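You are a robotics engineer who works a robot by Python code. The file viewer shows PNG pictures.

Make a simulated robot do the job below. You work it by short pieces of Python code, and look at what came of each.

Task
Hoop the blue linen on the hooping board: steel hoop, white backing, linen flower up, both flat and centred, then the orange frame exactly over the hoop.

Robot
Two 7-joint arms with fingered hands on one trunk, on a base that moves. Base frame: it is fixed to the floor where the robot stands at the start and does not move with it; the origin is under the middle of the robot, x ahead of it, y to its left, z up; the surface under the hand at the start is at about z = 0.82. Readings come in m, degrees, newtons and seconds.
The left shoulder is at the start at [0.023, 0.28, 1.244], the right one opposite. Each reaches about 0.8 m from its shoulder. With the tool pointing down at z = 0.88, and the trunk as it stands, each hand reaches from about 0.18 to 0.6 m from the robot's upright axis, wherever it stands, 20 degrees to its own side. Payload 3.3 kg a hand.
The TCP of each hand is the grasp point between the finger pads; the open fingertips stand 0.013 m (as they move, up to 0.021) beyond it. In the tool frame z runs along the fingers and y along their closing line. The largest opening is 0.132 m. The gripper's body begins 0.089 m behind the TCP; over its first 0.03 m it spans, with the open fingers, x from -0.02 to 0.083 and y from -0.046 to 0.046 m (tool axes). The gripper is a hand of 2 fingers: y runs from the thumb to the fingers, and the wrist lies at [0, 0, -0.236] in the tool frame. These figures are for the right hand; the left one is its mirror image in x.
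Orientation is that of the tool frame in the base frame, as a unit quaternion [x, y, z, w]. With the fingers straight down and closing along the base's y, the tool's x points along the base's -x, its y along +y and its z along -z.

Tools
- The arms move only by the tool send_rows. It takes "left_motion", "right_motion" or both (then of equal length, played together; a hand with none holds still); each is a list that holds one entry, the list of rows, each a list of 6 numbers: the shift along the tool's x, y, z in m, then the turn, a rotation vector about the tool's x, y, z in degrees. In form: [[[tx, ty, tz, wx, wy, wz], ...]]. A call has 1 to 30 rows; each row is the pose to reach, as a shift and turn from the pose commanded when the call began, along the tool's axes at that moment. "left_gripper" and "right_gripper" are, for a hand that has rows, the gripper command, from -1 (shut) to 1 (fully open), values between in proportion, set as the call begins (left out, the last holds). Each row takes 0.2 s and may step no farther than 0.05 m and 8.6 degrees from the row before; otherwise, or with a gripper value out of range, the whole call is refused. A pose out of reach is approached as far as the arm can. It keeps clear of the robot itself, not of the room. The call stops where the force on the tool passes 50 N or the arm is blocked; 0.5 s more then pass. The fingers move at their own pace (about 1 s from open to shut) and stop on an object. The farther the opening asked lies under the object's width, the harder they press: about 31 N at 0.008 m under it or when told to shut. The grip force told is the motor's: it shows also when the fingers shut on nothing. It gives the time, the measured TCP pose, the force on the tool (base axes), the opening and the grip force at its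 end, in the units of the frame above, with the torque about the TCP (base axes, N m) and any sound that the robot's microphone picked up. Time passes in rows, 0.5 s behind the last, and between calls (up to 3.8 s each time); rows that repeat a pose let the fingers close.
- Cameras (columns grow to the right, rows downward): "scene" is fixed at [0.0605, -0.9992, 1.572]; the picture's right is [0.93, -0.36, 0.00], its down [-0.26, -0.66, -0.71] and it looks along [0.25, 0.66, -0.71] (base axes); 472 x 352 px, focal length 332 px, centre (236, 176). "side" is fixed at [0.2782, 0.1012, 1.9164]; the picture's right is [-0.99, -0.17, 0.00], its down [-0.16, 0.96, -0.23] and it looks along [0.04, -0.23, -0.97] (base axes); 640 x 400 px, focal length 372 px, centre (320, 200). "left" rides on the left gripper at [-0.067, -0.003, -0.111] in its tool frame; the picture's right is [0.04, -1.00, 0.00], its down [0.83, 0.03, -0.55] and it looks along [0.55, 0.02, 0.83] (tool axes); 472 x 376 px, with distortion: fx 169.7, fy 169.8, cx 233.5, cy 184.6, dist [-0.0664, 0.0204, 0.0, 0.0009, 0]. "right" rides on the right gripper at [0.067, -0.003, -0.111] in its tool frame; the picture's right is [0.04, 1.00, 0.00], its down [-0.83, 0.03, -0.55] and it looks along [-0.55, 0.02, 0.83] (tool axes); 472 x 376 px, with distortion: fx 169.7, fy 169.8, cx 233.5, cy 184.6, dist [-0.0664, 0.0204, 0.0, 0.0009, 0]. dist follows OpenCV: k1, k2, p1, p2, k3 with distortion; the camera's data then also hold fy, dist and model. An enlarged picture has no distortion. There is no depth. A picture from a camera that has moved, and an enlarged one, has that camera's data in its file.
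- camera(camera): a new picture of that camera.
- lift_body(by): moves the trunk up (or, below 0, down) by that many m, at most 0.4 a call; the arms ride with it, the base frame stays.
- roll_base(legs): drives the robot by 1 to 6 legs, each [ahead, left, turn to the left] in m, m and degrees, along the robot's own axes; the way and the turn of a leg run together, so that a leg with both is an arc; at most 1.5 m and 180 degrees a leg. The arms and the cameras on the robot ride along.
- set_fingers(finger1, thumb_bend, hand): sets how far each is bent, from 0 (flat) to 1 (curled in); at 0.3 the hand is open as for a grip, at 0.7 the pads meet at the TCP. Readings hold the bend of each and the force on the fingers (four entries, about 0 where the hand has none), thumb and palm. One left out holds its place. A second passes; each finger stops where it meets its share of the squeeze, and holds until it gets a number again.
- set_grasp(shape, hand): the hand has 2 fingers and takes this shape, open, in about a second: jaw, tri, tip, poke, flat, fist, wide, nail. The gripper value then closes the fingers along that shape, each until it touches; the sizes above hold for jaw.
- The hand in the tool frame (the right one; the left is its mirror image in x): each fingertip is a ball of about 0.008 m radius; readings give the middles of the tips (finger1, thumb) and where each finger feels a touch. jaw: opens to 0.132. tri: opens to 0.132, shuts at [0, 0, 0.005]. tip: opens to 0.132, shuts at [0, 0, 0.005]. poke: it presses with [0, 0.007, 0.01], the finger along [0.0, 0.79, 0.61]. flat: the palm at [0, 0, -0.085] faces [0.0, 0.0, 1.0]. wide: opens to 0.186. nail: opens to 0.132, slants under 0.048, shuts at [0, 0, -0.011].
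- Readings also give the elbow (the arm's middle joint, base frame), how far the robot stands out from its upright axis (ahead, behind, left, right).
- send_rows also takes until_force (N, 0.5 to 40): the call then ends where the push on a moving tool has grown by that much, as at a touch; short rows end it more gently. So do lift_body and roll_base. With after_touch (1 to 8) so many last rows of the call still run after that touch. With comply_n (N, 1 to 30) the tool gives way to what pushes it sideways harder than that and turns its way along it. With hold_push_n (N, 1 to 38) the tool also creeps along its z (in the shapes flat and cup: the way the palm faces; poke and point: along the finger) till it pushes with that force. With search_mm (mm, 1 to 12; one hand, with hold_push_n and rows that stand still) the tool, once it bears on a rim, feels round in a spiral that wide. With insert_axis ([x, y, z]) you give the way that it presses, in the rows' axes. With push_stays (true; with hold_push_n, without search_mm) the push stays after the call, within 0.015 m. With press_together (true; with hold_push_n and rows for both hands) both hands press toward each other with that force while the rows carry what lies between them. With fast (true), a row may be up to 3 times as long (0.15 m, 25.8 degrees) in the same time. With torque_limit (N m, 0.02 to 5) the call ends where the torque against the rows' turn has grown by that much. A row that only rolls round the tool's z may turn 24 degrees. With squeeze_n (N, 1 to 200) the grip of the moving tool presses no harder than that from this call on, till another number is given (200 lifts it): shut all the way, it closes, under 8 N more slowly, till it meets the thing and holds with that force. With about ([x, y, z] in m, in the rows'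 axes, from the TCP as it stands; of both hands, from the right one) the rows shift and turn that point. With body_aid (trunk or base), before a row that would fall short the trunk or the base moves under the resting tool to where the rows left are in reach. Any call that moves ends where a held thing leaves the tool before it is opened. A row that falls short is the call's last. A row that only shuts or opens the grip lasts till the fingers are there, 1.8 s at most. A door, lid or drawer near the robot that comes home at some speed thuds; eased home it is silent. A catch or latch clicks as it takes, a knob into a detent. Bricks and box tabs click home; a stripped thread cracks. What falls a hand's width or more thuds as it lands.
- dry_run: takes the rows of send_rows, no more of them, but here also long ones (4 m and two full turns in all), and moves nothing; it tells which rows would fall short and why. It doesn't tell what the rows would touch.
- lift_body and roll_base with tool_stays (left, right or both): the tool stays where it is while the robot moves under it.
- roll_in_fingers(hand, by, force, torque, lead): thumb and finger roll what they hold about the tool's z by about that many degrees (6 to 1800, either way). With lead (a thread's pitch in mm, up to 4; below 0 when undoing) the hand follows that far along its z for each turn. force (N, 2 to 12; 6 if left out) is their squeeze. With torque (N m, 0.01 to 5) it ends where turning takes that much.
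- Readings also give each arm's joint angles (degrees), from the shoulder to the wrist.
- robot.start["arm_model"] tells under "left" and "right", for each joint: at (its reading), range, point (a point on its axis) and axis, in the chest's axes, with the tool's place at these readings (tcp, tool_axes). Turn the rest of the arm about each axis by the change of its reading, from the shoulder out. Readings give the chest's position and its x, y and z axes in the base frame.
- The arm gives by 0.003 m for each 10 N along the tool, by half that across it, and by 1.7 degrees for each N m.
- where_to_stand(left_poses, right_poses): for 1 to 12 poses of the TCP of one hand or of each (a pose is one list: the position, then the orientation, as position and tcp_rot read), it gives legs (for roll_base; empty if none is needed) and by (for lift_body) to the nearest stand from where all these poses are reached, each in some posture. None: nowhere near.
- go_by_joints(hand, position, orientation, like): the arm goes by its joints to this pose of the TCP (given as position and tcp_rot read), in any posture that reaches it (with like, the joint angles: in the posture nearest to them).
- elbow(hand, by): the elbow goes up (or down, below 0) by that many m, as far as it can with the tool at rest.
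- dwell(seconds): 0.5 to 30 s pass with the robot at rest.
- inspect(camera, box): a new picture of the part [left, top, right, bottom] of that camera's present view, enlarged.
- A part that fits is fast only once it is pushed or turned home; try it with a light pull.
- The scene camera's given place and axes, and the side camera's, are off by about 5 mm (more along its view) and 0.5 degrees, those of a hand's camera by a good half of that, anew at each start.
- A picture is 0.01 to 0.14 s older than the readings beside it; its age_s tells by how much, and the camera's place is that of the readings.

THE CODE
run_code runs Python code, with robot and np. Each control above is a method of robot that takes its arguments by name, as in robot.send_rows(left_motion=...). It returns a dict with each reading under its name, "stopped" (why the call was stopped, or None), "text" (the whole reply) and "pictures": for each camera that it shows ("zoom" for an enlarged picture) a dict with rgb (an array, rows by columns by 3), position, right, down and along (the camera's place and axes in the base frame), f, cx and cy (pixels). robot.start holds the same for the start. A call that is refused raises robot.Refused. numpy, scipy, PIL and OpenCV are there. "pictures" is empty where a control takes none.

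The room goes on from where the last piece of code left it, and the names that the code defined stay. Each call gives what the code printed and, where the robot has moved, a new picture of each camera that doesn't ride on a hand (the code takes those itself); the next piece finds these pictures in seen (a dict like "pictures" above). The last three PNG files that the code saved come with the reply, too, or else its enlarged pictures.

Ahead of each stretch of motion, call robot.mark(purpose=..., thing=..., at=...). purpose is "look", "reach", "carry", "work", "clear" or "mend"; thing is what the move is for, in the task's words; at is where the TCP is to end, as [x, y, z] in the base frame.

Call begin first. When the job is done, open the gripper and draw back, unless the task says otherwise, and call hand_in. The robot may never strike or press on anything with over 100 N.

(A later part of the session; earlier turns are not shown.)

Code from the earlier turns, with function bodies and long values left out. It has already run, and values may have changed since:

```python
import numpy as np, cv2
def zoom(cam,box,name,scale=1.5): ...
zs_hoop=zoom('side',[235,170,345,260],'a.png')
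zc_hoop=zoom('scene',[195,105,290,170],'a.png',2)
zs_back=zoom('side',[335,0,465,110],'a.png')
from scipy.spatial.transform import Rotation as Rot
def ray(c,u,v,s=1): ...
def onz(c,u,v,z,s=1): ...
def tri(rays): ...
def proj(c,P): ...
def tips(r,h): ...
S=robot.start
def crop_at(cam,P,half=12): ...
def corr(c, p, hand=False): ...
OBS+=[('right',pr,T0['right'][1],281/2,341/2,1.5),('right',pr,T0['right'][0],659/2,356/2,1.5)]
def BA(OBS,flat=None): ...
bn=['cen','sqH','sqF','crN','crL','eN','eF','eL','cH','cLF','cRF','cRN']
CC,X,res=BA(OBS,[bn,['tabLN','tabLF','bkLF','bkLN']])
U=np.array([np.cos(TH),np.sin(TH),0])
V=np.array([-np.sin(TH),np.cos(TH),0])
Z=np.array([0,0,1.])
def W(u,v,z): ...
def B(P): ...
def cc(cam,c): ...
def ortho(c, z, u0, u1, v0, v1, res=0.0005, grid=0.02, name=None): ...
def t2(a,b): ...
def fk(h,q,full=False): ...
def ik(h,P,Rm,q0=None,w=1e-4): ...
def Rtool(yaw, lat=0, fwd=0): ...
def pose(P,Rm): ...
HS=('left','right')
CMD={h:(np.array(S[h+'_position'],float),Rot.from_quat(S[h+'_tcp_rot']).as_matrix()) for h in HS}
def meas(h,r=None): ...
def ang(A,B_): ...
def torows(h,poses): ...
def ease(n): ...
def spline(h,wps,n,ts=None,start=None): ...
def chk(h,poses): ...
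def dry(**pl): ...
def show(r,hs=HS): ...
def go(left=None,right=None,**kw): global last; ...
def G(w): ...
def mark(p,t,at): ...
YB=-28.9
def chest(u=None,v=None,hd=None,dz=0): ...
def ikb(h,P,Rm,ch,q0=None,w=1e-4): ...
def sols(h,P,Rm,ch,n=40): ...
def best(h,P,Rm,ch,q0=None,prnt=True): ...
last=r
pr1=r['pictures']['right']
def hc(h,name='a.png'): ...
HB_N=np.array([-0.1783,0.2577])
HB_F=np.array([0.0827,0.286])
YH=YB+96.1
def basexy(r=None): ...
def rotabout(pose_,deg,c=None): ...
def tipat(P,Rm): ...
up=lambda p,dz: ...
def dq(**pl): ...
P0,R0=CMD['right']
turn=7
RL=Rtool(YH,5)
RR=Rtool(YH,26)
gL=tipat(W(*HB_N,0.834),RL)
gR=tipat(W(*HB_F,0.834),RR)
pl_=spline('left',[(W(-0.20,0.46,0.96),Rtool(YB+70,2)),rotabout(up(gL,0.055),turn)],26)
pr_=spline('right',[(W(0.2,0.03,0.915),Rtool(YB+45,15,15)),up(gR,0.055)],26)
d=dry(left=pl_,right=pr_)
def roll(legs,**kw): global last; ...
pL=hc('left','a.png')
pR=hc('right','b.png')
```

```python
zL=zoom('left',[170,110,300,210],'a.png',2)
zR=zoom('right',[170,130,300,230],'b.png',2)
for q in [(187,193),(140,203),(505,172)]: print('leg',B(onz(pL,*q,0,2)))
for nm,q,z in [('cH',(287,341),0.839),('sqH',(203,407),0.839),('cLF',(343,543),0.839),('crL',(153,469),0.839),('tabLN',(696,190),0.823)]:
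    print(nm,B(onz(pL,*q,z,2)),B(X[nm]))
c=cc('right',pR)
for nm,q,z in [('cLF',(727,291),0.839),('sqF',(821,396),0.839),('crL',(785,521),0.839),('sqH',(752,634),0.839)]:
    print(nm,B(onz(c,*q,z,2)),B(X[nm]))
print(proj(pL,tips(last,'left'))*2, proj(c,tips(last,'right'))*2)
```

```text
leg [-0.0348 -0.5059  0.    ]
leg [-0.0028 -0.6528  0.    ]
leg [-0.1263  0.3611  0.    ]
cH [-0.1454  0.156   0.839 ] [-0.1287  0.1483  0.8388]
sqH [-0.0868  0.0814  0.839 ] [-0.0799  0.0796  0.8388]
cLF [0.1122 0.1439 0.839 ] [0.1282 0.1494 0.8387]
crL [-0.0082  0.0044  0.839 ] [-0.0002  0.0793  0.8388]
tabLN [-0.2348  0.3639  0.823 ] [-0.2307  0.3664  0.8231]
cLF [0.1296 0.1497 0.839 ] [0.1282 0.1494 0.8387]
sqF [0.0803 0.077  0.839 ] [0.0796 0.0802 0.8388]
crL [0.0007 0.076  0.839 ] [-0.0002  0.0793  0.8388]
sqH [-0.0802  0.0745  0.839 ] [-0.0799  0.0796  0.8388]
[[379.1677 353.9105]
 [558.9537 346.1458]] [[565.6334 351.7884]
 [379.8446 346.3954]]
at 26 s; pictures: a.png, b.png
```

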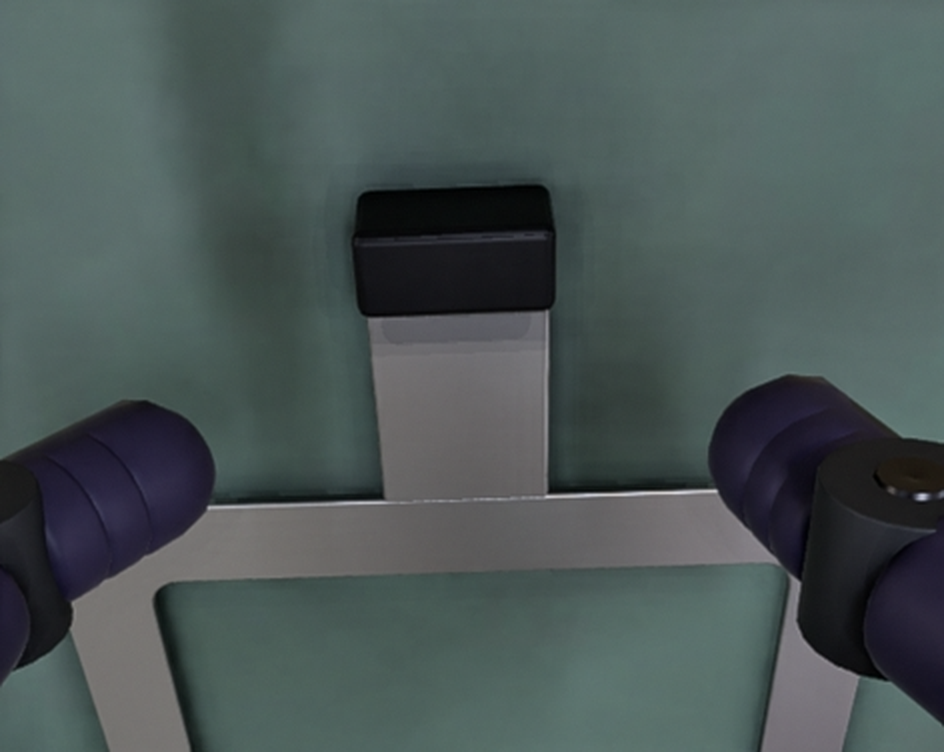

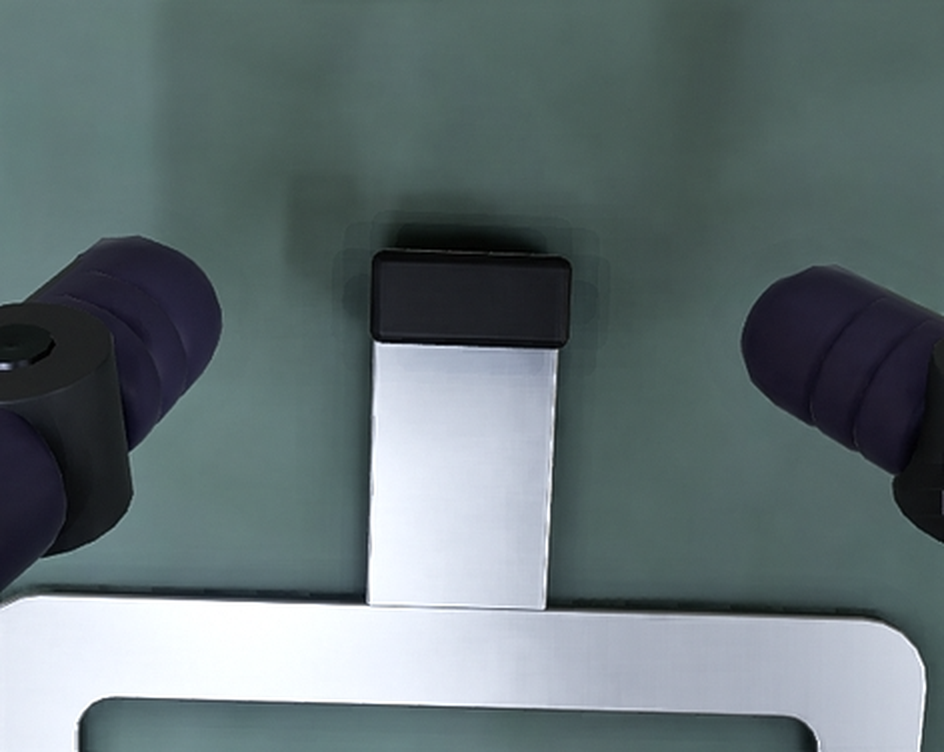

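```python
tl=tips(last,'left');tr=tips(last,'right')
OBS+=[('left',zL,tl[0],146/2,469/2,1.5),('left',zL,tl[1],776/2,446/2,1.5),('right',zR,tr[1],153/2,308/2,1.5),('right',zR,tr[0],811/2,335/2,1.5)]
OBS+=[('left',zL,'bN',455/2,273/2,1.5),('side',zs_hoop,'bN',709/1.5,441/1.5,1.5),('scene',zc_hoop,'bN',101/2,298/2,1.5),
('right',zR,'bF',471/2,300/2,1.5),('side',zs_hoop,'bF',212/1.5,128/1.5,1.5),('scene',zc_hoop,'bF',809/2,312/2,1.5),
('left',zL,'jNr',384/2,499/2,1.5),('side',zs_hoop,'jNr',626/1.5,357/1.5,1),('left',zL,'jNl',548/2,494/2,1.5),('side',zs_hoop,'jNl',589/1.5,412/1.5,1),
('right',zR,'jFl',368/2,604/2,1.5),('side',zs_hoop,'jFl',293/1.5,223/1.5,1),('right',zR,'jFr',546/2,609/2,1.5),('side',zs_hoop,'jFr',331/1.5,171/1.5,1),
('left',pL,'sqH',203/2,407/2,0.8),('left',pL,'cen',153/2,469/2,0.8),('left',pL,'tabLN',696/2,190/2,1),('left',pL,'crN',88/2,401/2,0.8),('left',pL,'eN',35/2,343/2,0.8),
('right',pR,'cLF',727/2,291/2,0.8),('right',pR,'sqF',821/2,396/2,0.6),('right',pR,'crL',785/2,521/2,0.6),('right',pR,'sqH',752/2,634/2,0.6),('right',pR,'cen',906/2,537/2,0.6),
('right',pr1,'cRF',315/2,256/2,0.7),('right',pr1,'sqF',411/2,550/2,0.7),('right',pr1,'sqH',602/2,560/2,0.7)]
n0=len(OBS)
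CC,X,res=BA(OBS,[bn,['tabLN','tabLF','bkLF','bkLN'],['jNr','jNl','jFl','jFr'],['bN','bF']])
for c in CC: print(c,np.degrees(CC[c][:3]),CC[c][3:])
for k in X: print(k,B(X[k]))
print(np.round(res[24:24+2*n0].reshape(-1,2)[-31:].T,1))
```

```text
side [-0.1831  0.1448 -0.0204] [-0.0026 -0.0011 -0.0037]
scene [ 0.3981 -0.5792 -0.2196] [-0.0018 -0.0039 -0.0106]
right [-0.0517  0.1361  0.0645] [-0.0022  0.0018  0.0009]
left [-0.5014  0.1196 -0.2016] [ 0.0006  0.0024 -0.002 ]
bF [0.0821 0.2853 0.8404]
bN [-0.1793  0.2573  0.8403]
bkLF [ 0.1088 -0.2787  0.8243]
bkLN [-0.0941 -0.2994  0.8243]
cH [-0.1289  0.1472  0.8405]
cLF [0.1279 0.1492 0.8404]
cRF [ 0.1288 -0.1497  0.8406]
cRN [-0.1293 -0.1499  0.8405]
cen [-0.     -0.0006  0.8406]
crL [-0.0002  0.0782  0.8406]
crN [-0.08   -0.0013  0.8406]
eF [ 0.1282 -0.0009  0.8406]
eL [-0.0006  0.1485  0.8405]
eN [-0.1298 -0.0016  0.8406]
flower [ 0.018  -0.1424  0.843 ]
hNR_in [-0.1028  0.206   0.8255]
jFl [0.0295 0.2945 0.8245]
jFr [0.0324 0.2651 0.8245]
jNl [-0.1292  0.2776  0.8245]
jNr [-0.1263  0.2479  0.8245]
linLF [ 0.083  -0.0318  0.8416]
linLN [-0.1199 -0.0512  0.8418]
linRF [ 0.102  -0.2299  0.825 ]
linRN [-0.1001 -0.2488  0.8236]
sqF [0.0792 0.079  0.8406]
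sqH [-0.0801  0.0781  0.8406]
tabLF [0.472  0.443  0.8243]
tabLN [-0.2321  0.3662  0.8242]
[[-0.6  0.5 -0.5  1.4 -0.3 -1.  -1.1  0.   0.6  1.   0.4  0.3  0.2  0.4 -0.   0.6 -0.3  0.2 -0.9 -0.9 -0.1  1.5  0.1  0.9 -0.5 -0.3 -1.4  0.   2.1 -0.2 -2.3]
 [-0.  -0.8  1.9 -0.6  0.1  0.3  0.   0.1  0.4 -0.   0.1 -0.3  0.4 -0.  -0.5  0.3  0.  -0.4  0.4 -0.3  0.8  0.5  0.2  0.5 -0.3  0.4  0.4 -0.2 -0.9 -0.   0.9]]
at 26 s; pictures: none, as the robot has not moved
```

```python
ZT=0.8235;ZB=0.840
gL=tipat(W(-0.1793,0.2573,0.834),RL);gR=tipat(W(0.0825,0.2848,0.8345),RR)
pl_=spline('left',[up(gL,0.02),gL],7);pr_=spline('right',[up(gR,0.02),gR],7)
print(dq(left=pl_,right=pr_))
mark('reach','steel hoop',gR[0])
r=go(left=pl_,right=pr_)
ok=r['stopped'] is None and all(np.linalg.norm(meas(h)[0]-CMD[h][0])<0.003 for h in HS)
if ok:
    r=go(left=[gL]*5,right=[gR]*5,left_gripper=-1,right_gripper=-1,squeeze_n=20)
zL=zoom('left',[170,110,300,230],'a.png',2)
zR=zoom('right',[170,110,300,230],'b.png',2)
```

```text
every row is in reach
t 28.0 stopped: None
  left uvz [-0.1787  0.2577  0.8385] err [ 1.1 -0.1 -0.5] 0.3deg F [-1.0, 0.5, -0.5] T [-0.03, 0.01, -0.03] w 0.0549 gf 0.1 ff [0.0, 0.0, 0.0, 0.0, 0.0, 0.0]
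     tips [[-0.1744, 0.2229, 0.8336], [-0.1822, 0.2936, 0.833]] tool [[0.0002, 0.0351, 0.0051], [-0.0002, -0.0361, 0.0053]] q [89.4, -15.5, -114.4, 90.2, -65.8, -6.7, 89.7] elbow [-0.2482  0.4334  1.2279]
  right uvz [0.0798 0.2862 0.8389] err [ 0.3  1.7 -0.1] 0.1deg F [0.0, -1.0, -0.7] T [0.02, -0.01, -0.03] w 0.0557 gf 0.1 ff [0.0, 0.1, 0.0, 0.0, 0.1, 0.0]
     tips [[0.0864, 0.25, 0.8343], [0.0782, 0.3221, 0.8349]] tool [[0.0004, 0.0367, 0.0053], [0.0003, -0.0359, 0.0046]] q [82.8, -14.1, -119.4, 41.8, -59.4, -11.1, -102.9] elbow [-0.1136  0.095   1.1942]
   ["left joints allow a turn about the tool's z of: [20.0, -90.0]", "right joints allow a turn about the tool's z of: [360.0, -60.0]"]
t 30.4 stopped: None
  left uvz [-0.1787  0.2577  0.8381] err [ 1.1 -0.1 -0.9] 0.3deg F [-0.9, -0.8, -0.3] T [-0.04, 0.02, 0.01] w 0.0248 gf 20.3 ff [19.0, 0.0, 0.0, 0.0, 18.8, 0.0]
     tips [[-0.1762, 0.2373, 0.8322], [-0.1806, 0.2768, 0.834]] tool [[-0.0002, 0.0205, 0.006], [-0.0002, -0.0192, 0.004]] q [89.3, -15.5, -114.5, 90.2, -65.8, -6.8, 89.7] elbow [-0.2482  0.4334  1.2279]
  right uvz [0.0802 0.2838 0.8394] err [-0.4 -0.6  0.4] 0.2deg F [0.4, -0.5, 1.1] T [-0.04, 0.0, -0.01] w 0.0252 gf 20.2 ff [18.5, 0.0, 0.1, 0.0, 18.7, 0.0]
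     tips [[0.085, 0.2624, 0.8357], [0.0801, 0.3018, 0.8364]] tool [[0.0006, 0.0218, 0.0045], [0.0003, -0.0179, 0.0034]] q [82.9, -13.7, -119.2, 42.6, -59.5, -11.4, -102.6] elbow [-0.1103  0.0933  1.1958]
   ["left joints allow a turn about the tool's z of: [20.0, -90.0]", "right joints allow a turn about the tool's z of: [360.0, -60.0]"]
at 30 s; pictures: scene, side, a.png, b.png
```

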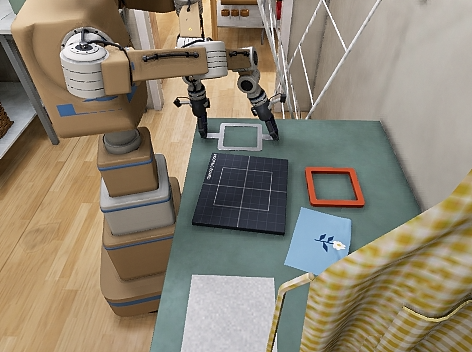

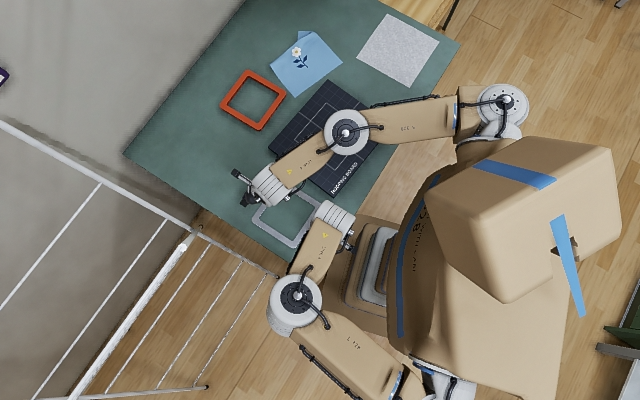

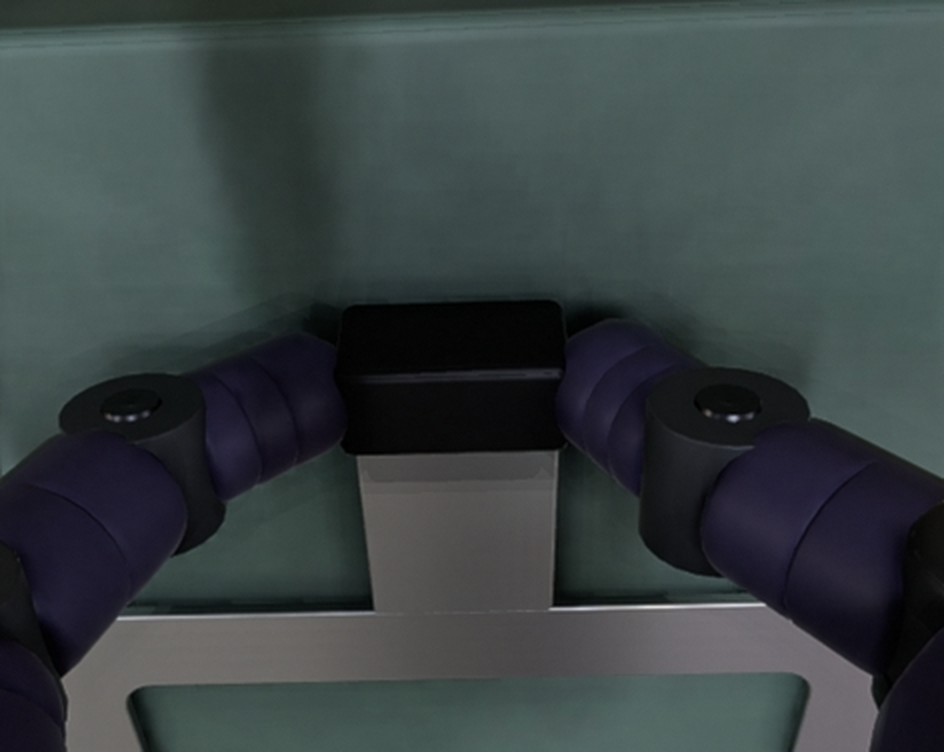

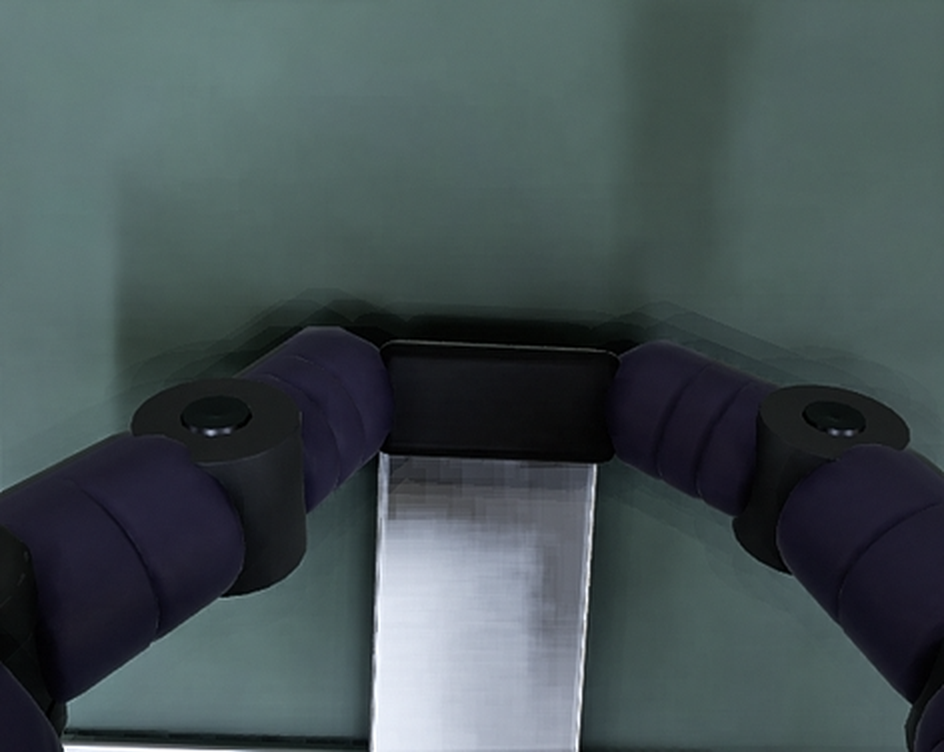

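```python
HC=W(-0.0486,0.2713,ZT);Hrel={}
R_h0=Rot.from_euler('z',YB+6.1,degrees=True).as_matrix()
for h in HS:
    P,R=CMD[h];Hrel[h]=(R_h0.T@(P-HC),R_h0.T@R)
def hoop_pose(h,c,yaw):
    Rh=Rot.from_euler('z',yaw,degrees=True).as_matrix();return (c+Rh@Hrel[h][0],Rh@Hrel[h][1])
n=24;s=ease(n);t=np.arange(1,n+1)/n
def ss(x): x=np.clip(x,0,1);return x*x*(3-2*x)
cs=[HC+Z*0.05*ss(tt/0.3)+(W(-0.05,0.246,ZT)-HC)*ss((tt-0.15)/0.85) for tt in t]
ys=[YB+6.1-80*ss((tt-0.12)/0.88) for tt in t]
PL={h:[hoop_pose(h,c,y) for c,y in zip(cs,ys)] for h in HS}
d=dry(**PL)
def leg_to(u,v,hd):
    b=basexy();T=W(u,v,0)[:2];a=np.radians(b[2]);dw=T-b[:2]
    dl=np.array([np.cos(a)*dw[0]+np.sin(a)*dw[1],-np.sin(a)*dw[0]+np.cos(a)*dw[1]])
    th=np.radians(hd-b[2])
    if abs(th)>1e-4:
        M=np.array([[np.sin(th),np.cos(th)-1],[1-np.cos(th),np.sin(th)]])/th; dl=np.linalg.solve(M,dl)
    return [float(dl[0]),float(dl[1]),float(hd-b[2])]
print(leg_to(-0.415,0.03,-23))
if 'every row' in d['text']:
    mark('carry','steel hoop',hoop_pose('right',W(0,0,ZB),YB-90)[0])
    r=go(**PL)
zL=zoom('left',[170,110,300,230],'a.png',2)
zR=zoom('right',[170,110,300,230],'b.png',2)
```

```text
{'left': array([0.012, 5.677]), 'right': array([0.014, 5.677])}
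every row is in reach
left fingertips at the last pose, as now bent (base frame): [[0.409, 0.014, 0.885], [0.448, 0.005, 0.886]]
right fingertips at the last pose, as now bent (base frame): [[0.348, -0.243, 0.884], [0.387, -0.251, 0.885]]
[0.01034308330718502, -0.13417153693250072, -16.1]
t 35.6 stopped: None
  left uvz [-0.0855  0.3728  0.8901] err [ 1.  -0.5  1.1] 0.4deg F [0.1, -3.7, -1.9] T [0.01, -0.01, 0.04] w 0.0248 gf 19.9 ff [18.8, 0.0, 0.0, 0.0, 18.8, 0.1]
     tips [[-0.1051, 0.3668, 0.8841], [-0.067, 0.3779, 0.8861]] tool [[-0.0002, 0.0205, 0.006], [-0.0002, -0.0192, 0.004]] q [103.8, -3.9, -128.5, 76.9, -48.2, 21.7, -10.8] elbow [-0.2584  0.4925  1.2939]
  right uvz [-0.0146  0.1215  0.891 ] err [0.  0.1 2. ] 0.1deg F [1.1, 3.9, -0.7] T [0.02, -0.01, 0.03] w 0.0247 gf 20.4 ff [18.0, 0.0, 0.0, 0.0, 18.1, 0.0]
     tips [[-0.0349, 0.113, 0.8872], [0.0036, 0.1246, 0.8869]] tool [[0.0006, 0.0218, 0.0045], [0.0, -0.0184, 0.0046]] q [100.5, -9.8, -131.8, 74.1, -77.3, 19.5, -5.9] elbow [-0.0944  0.0784  1.2726]
   ["left joints allow a turn about the tool's z of: [170.0, -200.0]", "right joints allow a turn about the tool's z of: [180.0, -170.0]"]
at 36 s; pictures: scene, side, a.png, b.png
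```

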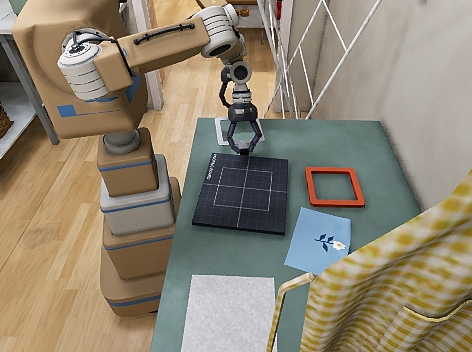

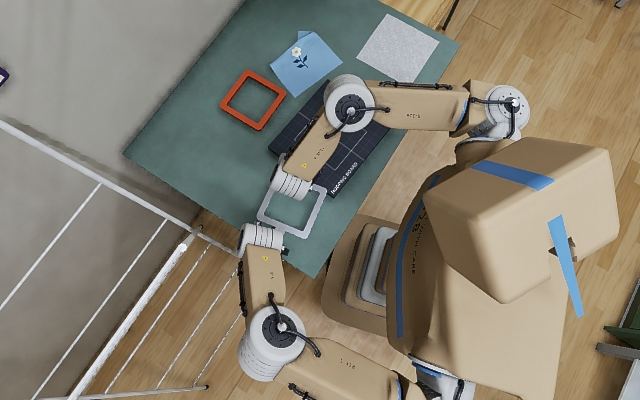

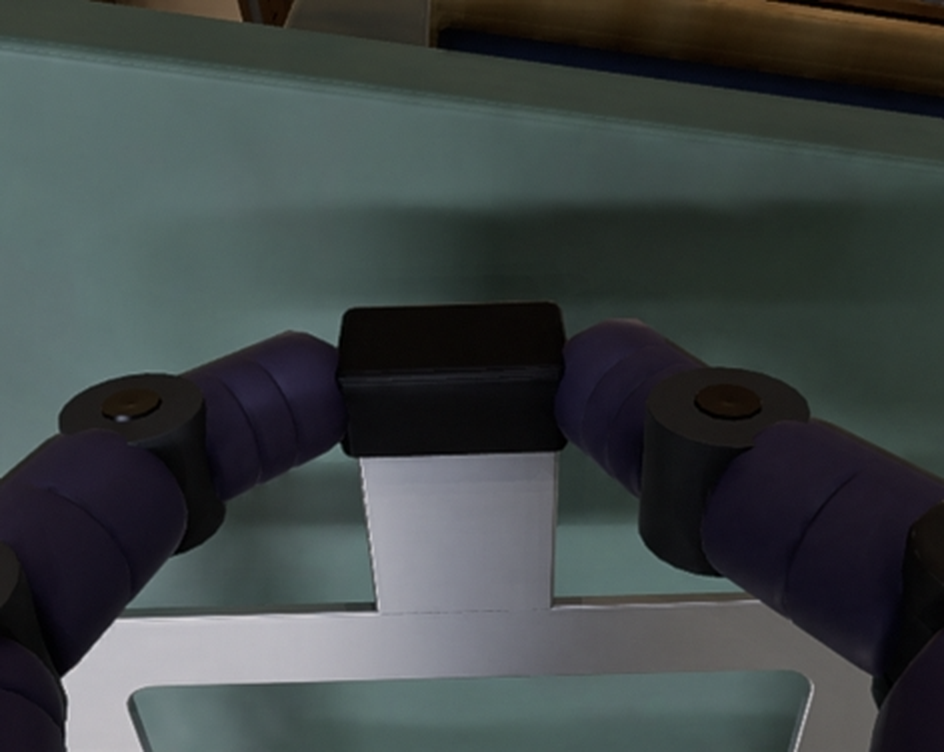

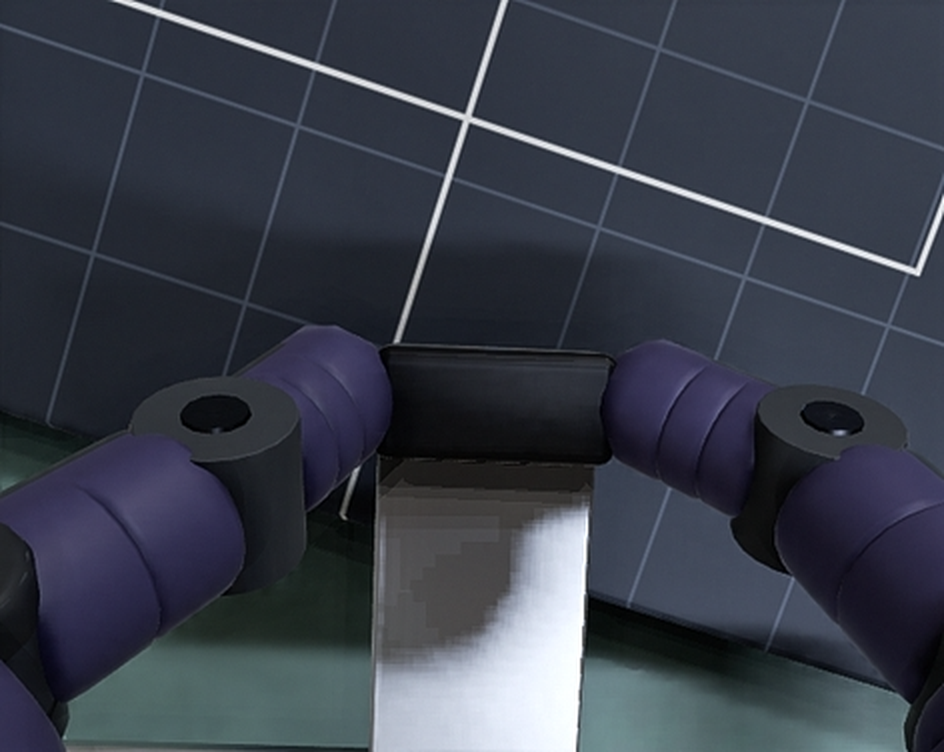

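```python
def roll(legs,**kw):
    global last
    old=basexy();oldC=dict(CMD);r=robot.roll_base(legs=legs,**kw);last=r;new=basexy()
    Rz=Rot.from_euler('z',new[2]-old[2],degrees=True).as_matrix()
    for h in HS:
        if kw.get('tool_stays') in (h,'both'): CMD[h]=meas(h,r)
        else: CMD[h]=(np.r_[new[:2],0]+Rz@(oldC[h][0]-np.r_[old[:2],0]),Rz@oldC[h][1])
    print('base',old,'->',new,B(np.r_[new[:2],0])[:2]);show(r);return r
r=roll([leg_to(-0.415,0.03,-23)])
def hoop_now(src=None):
    out=[]
    for h in HS:
        P,R=src[h] if src else meas(h); Rh=R@Hrel[h][1].T; out.append(P-Rh@Hrel[h][0])
    a=(src['right'][0] if src else meas('right')[0])-(src['left'][0] if src else meas('left')[0]); b=Hrel['right'][0]-Hrel['left'][0]
    return np.mean(out,0),np.degrees(np.arctan2(a[1],a[0])-np.arctan2(b[1],b[0]))
c_,y_=hoop_now();print(B(c_),y_-YB)
pL=hc('left','a.png');pR=hc('right','b.png')
z2=zoom('side',[255,65,415,205],'c.png',1.5)
```

```text
base [-0.0002  0.0002 -6.9   ] -> [ -0.0239  -0.1297 -23.    ] [-0.4152  0.0321]
t 37.3 stopped: None
  left uvz [0.0017 0.1324 0.8895] err [-1.  -3.9  0.5] 0.2deg F [-0.9, -2.8, -1.7] T [0.0, -0.01, 0.03] w 0.0248 gf 20.2 ff [18.6, 0.0, 0.0, 0.0, 18.7, 0.0]
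     tips [[-0.0189, 0.1321, 0.8835], [0.0208, 0.1321, 0.8855]] tool [[-0.0002, 0.0205, 0.006], [-0.0002, -0.0192, 0.004]] q [103.7, -4.4, -128.6, 76.2, -48.5, 22.1, -10.7] elbow [-0.1312  0.294   1.2935]
  right uvz [ 0.     -0.1279  0.888 ] err [-1.4 -2.3 -1. ] 0.2deg F [0.8, 1.7, -0.8] T [0.0, -0.05, -0.01] w 0.0247 gf 20.5 ff [17.9, 0.0, 0.0, 0.0, 17.9, 0.0]
     tips [[-0.0208, -0.1305, 0.8829], [0.0184, -0.13, 0.8838]] tool [[0.0001, 0.0208, 0.0057], [0.0, -0.0184, 0.0046]] q [100.4, -9.8, -131.9, 74.0, -77.3, 19.5, -6.0] elbow [-0.0912 -0.1479  1.2744]
[0.001  0.0011 0.8735] -90.2492144395926
at 37 s; pictures: scene, side, a.png, b.png, c.png
```

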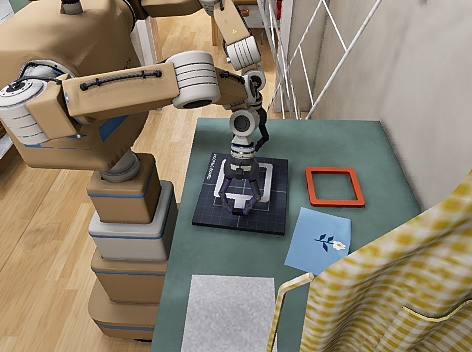

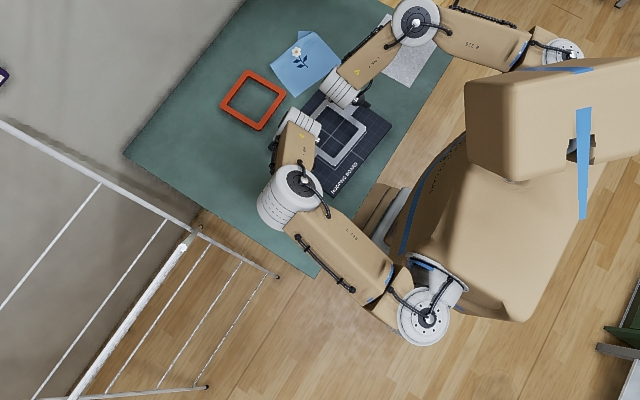

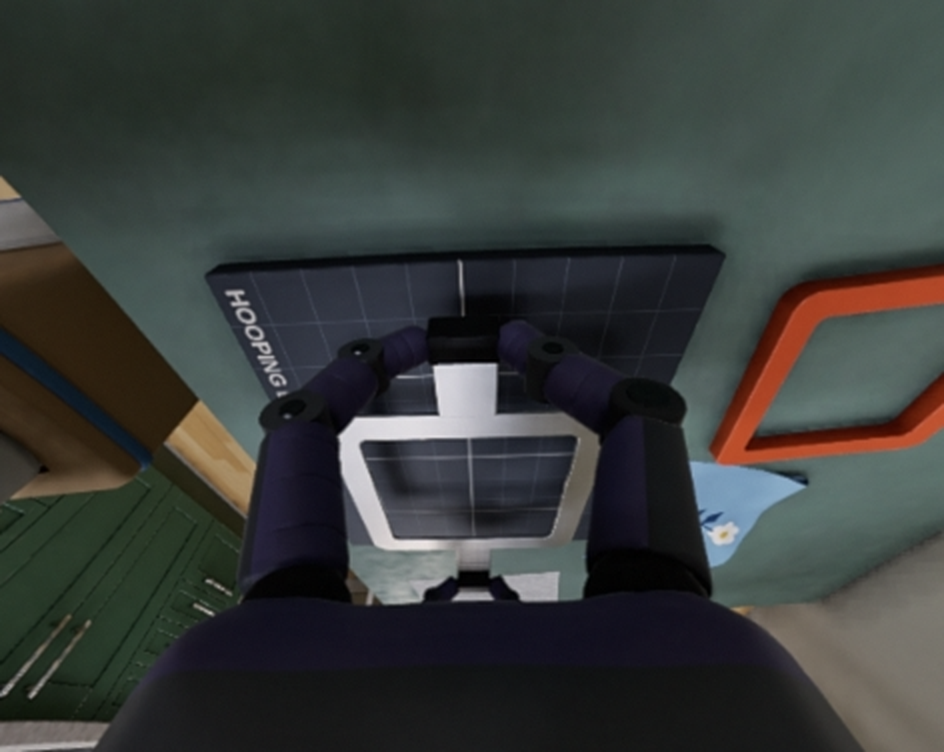

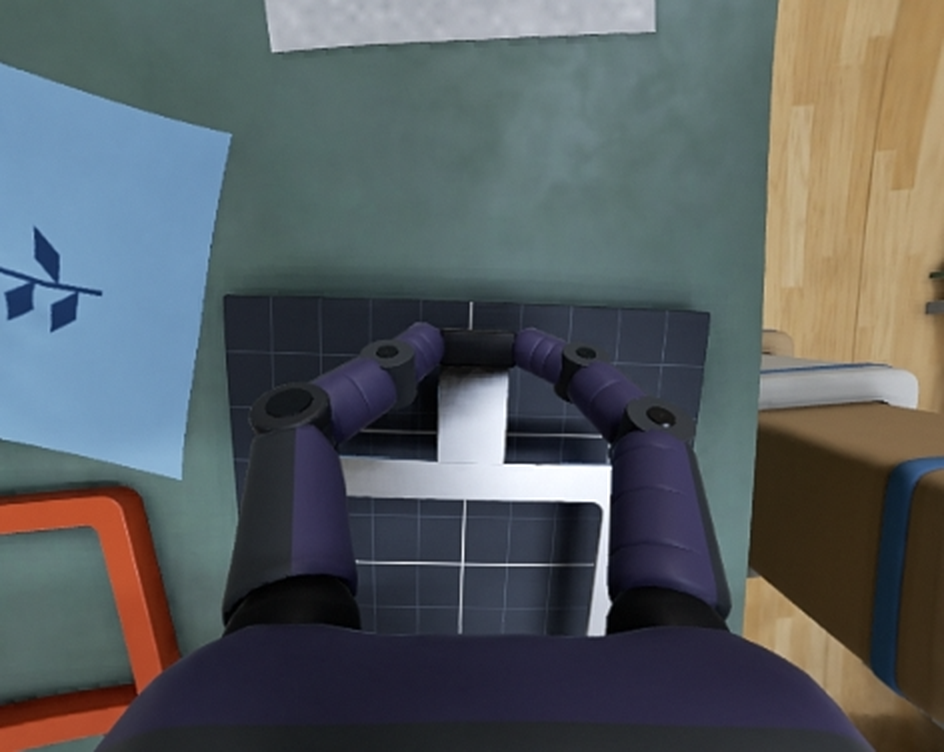

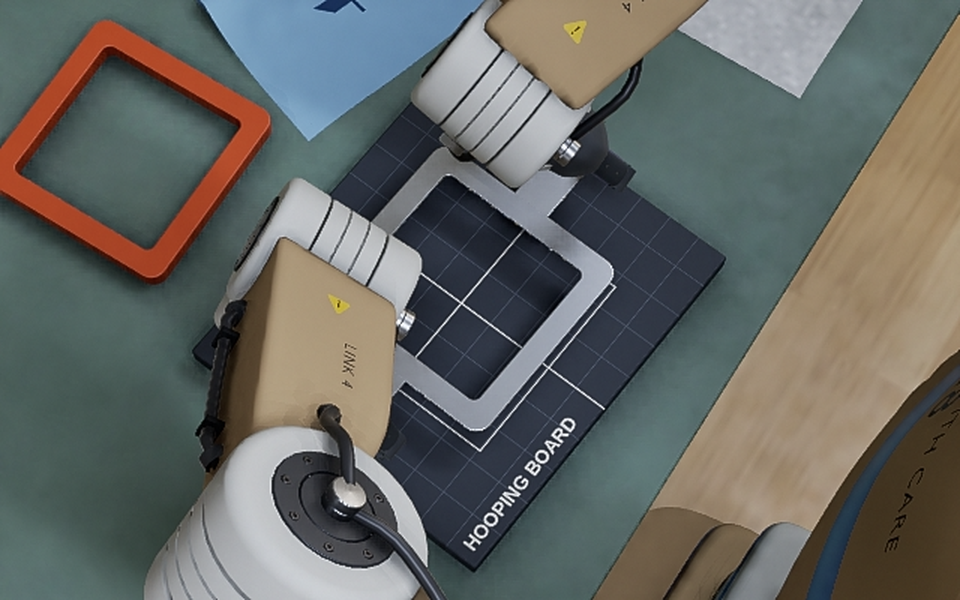

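```python
ortho(cc('side',z2),0.8755,-0.15,0.15,-0.16,0.16,0.0004,0.02,'a.png');
ortho(cc('side',z2),0.840,-0.15,0.15,-0.16,0.16,0.0004,0.02,'b.png');
print(robot.dry_run(left_motion=[[[0,0,0,0,0,0]]],right_motion=[[[0,0,0,0,0,0]]])['text'])
print(tips(last,'left'),tips(last,'right'))
for h,p in (('left',pL),('right',pR)):
    P,R=meas(h);print(h,R.T@(p['position']-P))
```

```text
every row is in reach
left fingertips at the last pose, as now bent (base frame): [[0.371, -0.233, 0.884], [0.406, -0.252, 0.886]]
right fingertips at the last pose, as now bent (base frame): [[0.244, -0.462, 0.884], [0.279, -0.481, 0.885]]
[[ 0.3714 -0.2337  0.8835]
 [ 0.4062 -0.2529  0.8855]] [[ 0.2429 -0.4627  0.8829]
 [ 0.2774 -0.4812  0.8838]]
left [-0.0676 -0.0024 -0.11  ]
right [ 0.0672 -0.0029 -0.1117]
at 37 s; pictures: scene, side, a.png, b.png
```

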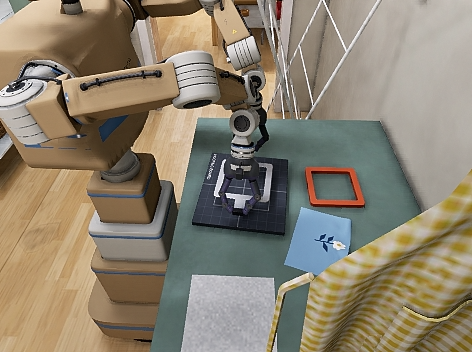

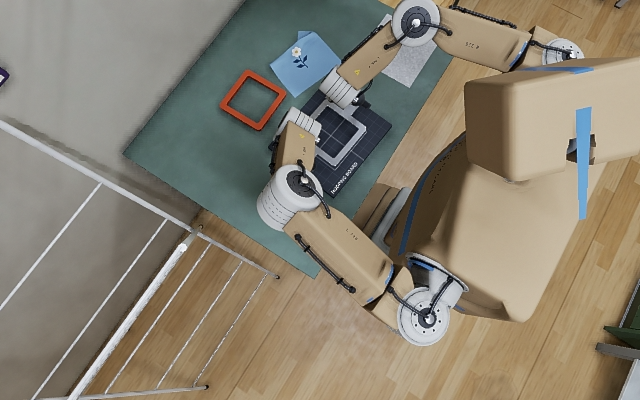

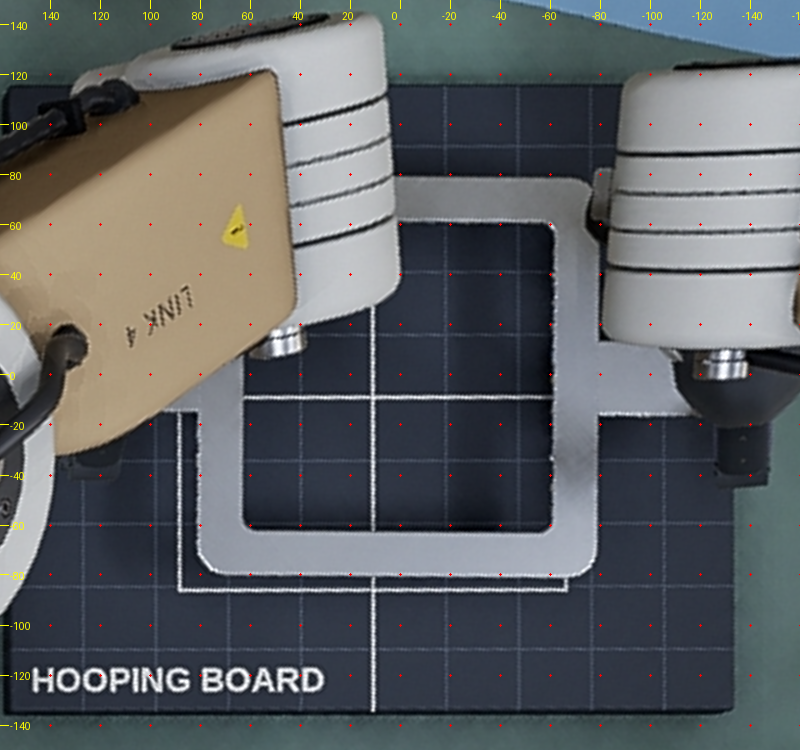

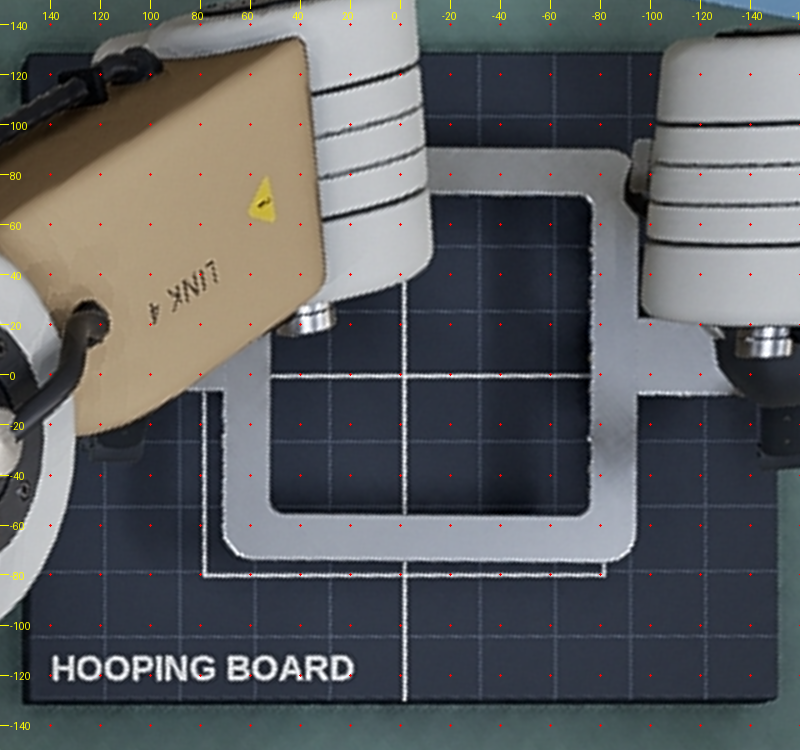

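```python
def shift(p,du=0,dv=0,dz=0): return (p[0]+du*U+dv*V+dz*Z,p[1])
A={h:rotabout(CMD[h],0.25,W(0,0,0)) for h in HS}
dzs=[-0.004,-0.011,-0.018,-0.024,-0.028,-0.031,-0.0335,-0.036,-0.038]
PL={h:[shift(A[h],0,-0.0023*min(1,(i+1)/3),dz) for i,dz in enumerate(dzs)] for h in HS}
mark('carry','steel hoop',PL['right'][6][0])
r=go(**PL,until_force=3.5)
z2=zoom('side',[275,85,395,185],None,1.5) if False else robot.inspect(camera='side',box=[275,85,395,185])['pictures']['zoom']
ortho(cc('side',z2),0.842,-0.13,0.13,-0.15,0.15,0.0004,0.02,'a.png');
pR=hc('right','b.png')
```

```text
t 39.7 stopped: stopped in row 9 (right hand): the force on the tool changed by as much as was asked; the commanded pose now lies on the row's line, as far along as the tool got
  left uvz [0.0011 0.1313 0.8565] err [0. 0. 0.] 0.0deg F [1.3, 0.9, -0.7] T [0.0, 0.04, 0.02] w 0.0248 gf 20.3 ff [18.8, 0.0, 0.0, 0.1, 19.1, 0.0]
     tips [[-0.0194, 0.1309, 0.8505], [0.0203, 0.1312, 0.8525]] tool [[-0.0002, 0.0205, 0.006], [-0.0002, -0.0192, 0.004]] q [98.6, -5.5, -128.6, 72.5, -48.8, 19.5, -12.8] elbow [-0.1304  0.2946  1.2653]
  right uvz [ 0.0014 -0.1291  0.8564] err [0. 0. 0.] 0.0deg F [0.4, -0.4, -0.2] T [-0.04, 0.01, 0.06] w 0.0248 gf 20.0 ff [18.6, 0.0, 0.0, 0.1, 18.5, 0.0]
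     tips [[-0.0194, -0.1317, 0.8514], [0.0198, -0.1312, 0.8522]] tool [[0.0001, 0.0208, 0.0057], [0.0, -0.0184, 0.0046]] q [96.0, -10.9, -134.3, 70.0, -75.3, 17.7, -6.7] elbow [-0.0912 -0.1457  1.2465]
   ["left joints allow a turn about the tool's z of: [170.0, -210.0]", "right joints allow a turn about the tool's z of: [180.0, -170.0]", "stopped in row 9 (right hand): the force on the tool changed by as much as was asked; the commanded pose now lies on the row's line, as far along as the tool got"]
at 40 s; pictures: scene, side, a.png, b.png
```

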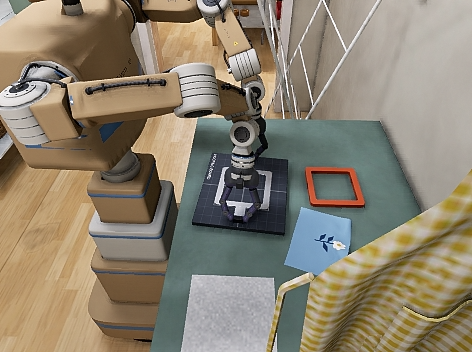

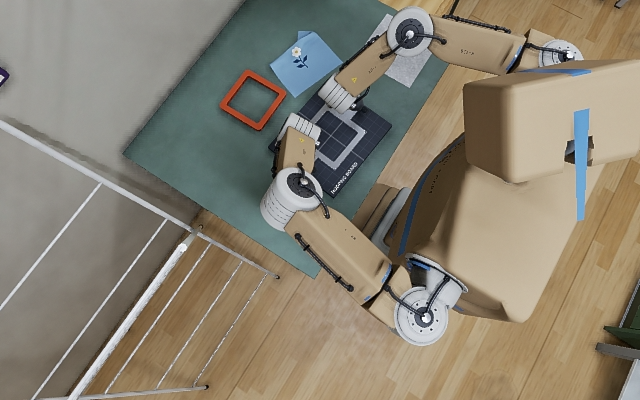

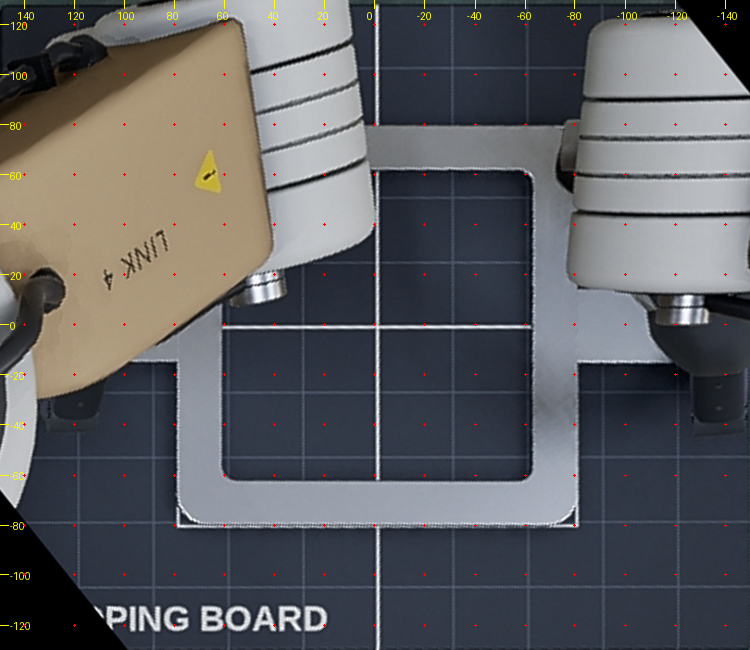

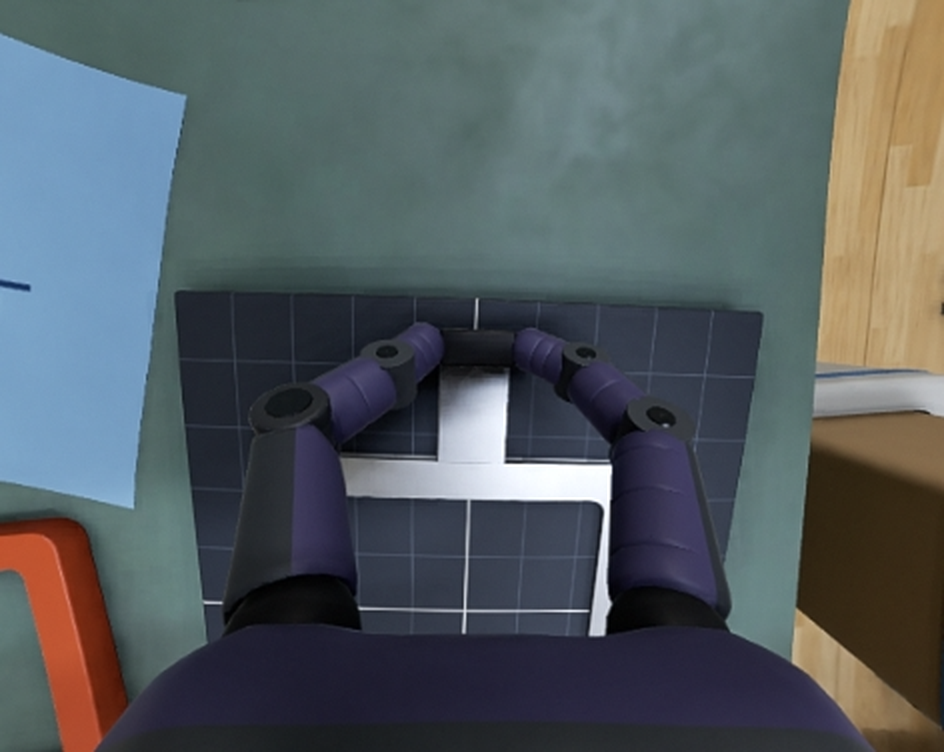

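```python
c=cc('side',zs_back)
bkLN=B(onz(c,533,479,ZT+0.001,1.5));bkRN=B(onz(c,695,228,ZT+0.001,1.5));print(bkLN,bkRN,np.linalg.norm(bkLN-bkRN))
ortho(cc('side',S['pictures']['side']),0.0,-1.4,0.3,-1.3,0.9,0.002,0.2,'a.png');
def corner_poses(cL,cR,z,tilt=25,inset=0.024):
    # cL,cR: near corners (u,v) of a cloth; pinch across each corner's diagonal
    e=(np.array(cL[:2])-np.array(cR[:2]));e/=np.linalg.norm(e);f=np.array([e[1],-e[0]])
    yaw=YB+np.degrees(np.arctan2(f[1],f[0]))
    pl=np.array(cL[:2])+inset*(f-e);pr_=np.array(cR[:2])+inset*(f+e)
    return {'left':tipat(W(*pl,z),Rtool(yaw+45,tilt)),'right':tipat(W(*pr_,z),Rtool(yaw-45,-tilt))},yaw
GB,yawB=corner_poses(bkLN,bkRN,ZT+0.009,20);print(yawB,{h:B(GB[h][0]) for h in HS})
def inframe(p,u,v,hd):
    # the pose that, held now, arrives at p when the base stands at (u,v,hd)
    b=basexy();Rz=Rot.from_euler('z',b[2]-hd,degrees=True).as_matrix()
    return (np.r_[b[:2],0]+Rz@(p[0]-W(u,v,0)),Rz@p[1])
STB=(-0.385,-0.31,-23)
pre={h:inframe(up(GB[h],0.06),*STB) for h in HS}
PL={h:spline(h,[up(CMD[h],0.04),pre[h],inframe(GB[h],*STB)],25) for h in HS}
print({h:B(pre[h][0]) for h in HS});print(dq(**PL))
PL={h:spline(h,[up(CMD[h],0.04),pre[h],shift(inframe(GB[h],*STB),0,(-0.01 if h=='left' else 0.01)),shift(inframe(GB[h],*STB),0.06,(-0.01 if h=='left' else 0.01),0.24)],30) for h in HS}
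print(dq(**PL))
```

```text
[-0.094  -0.2997  0.8245] [-0.0725 -0.5023  0.8245] 0.20375252075631792
-22.850554197642367 {'left': array([-0.0689, -0.32  ,  0.8372]), 'right': array([-0.0522, -0.4773,  0.8372])}
{'left': array([-0.0991,  0.0226,  0.8972]), 'right': array([-0.0825, -0.1347,  0.8972])}
every row is in reach
every row is in reach
at 40 s; pictures: scene, side, a.png
```

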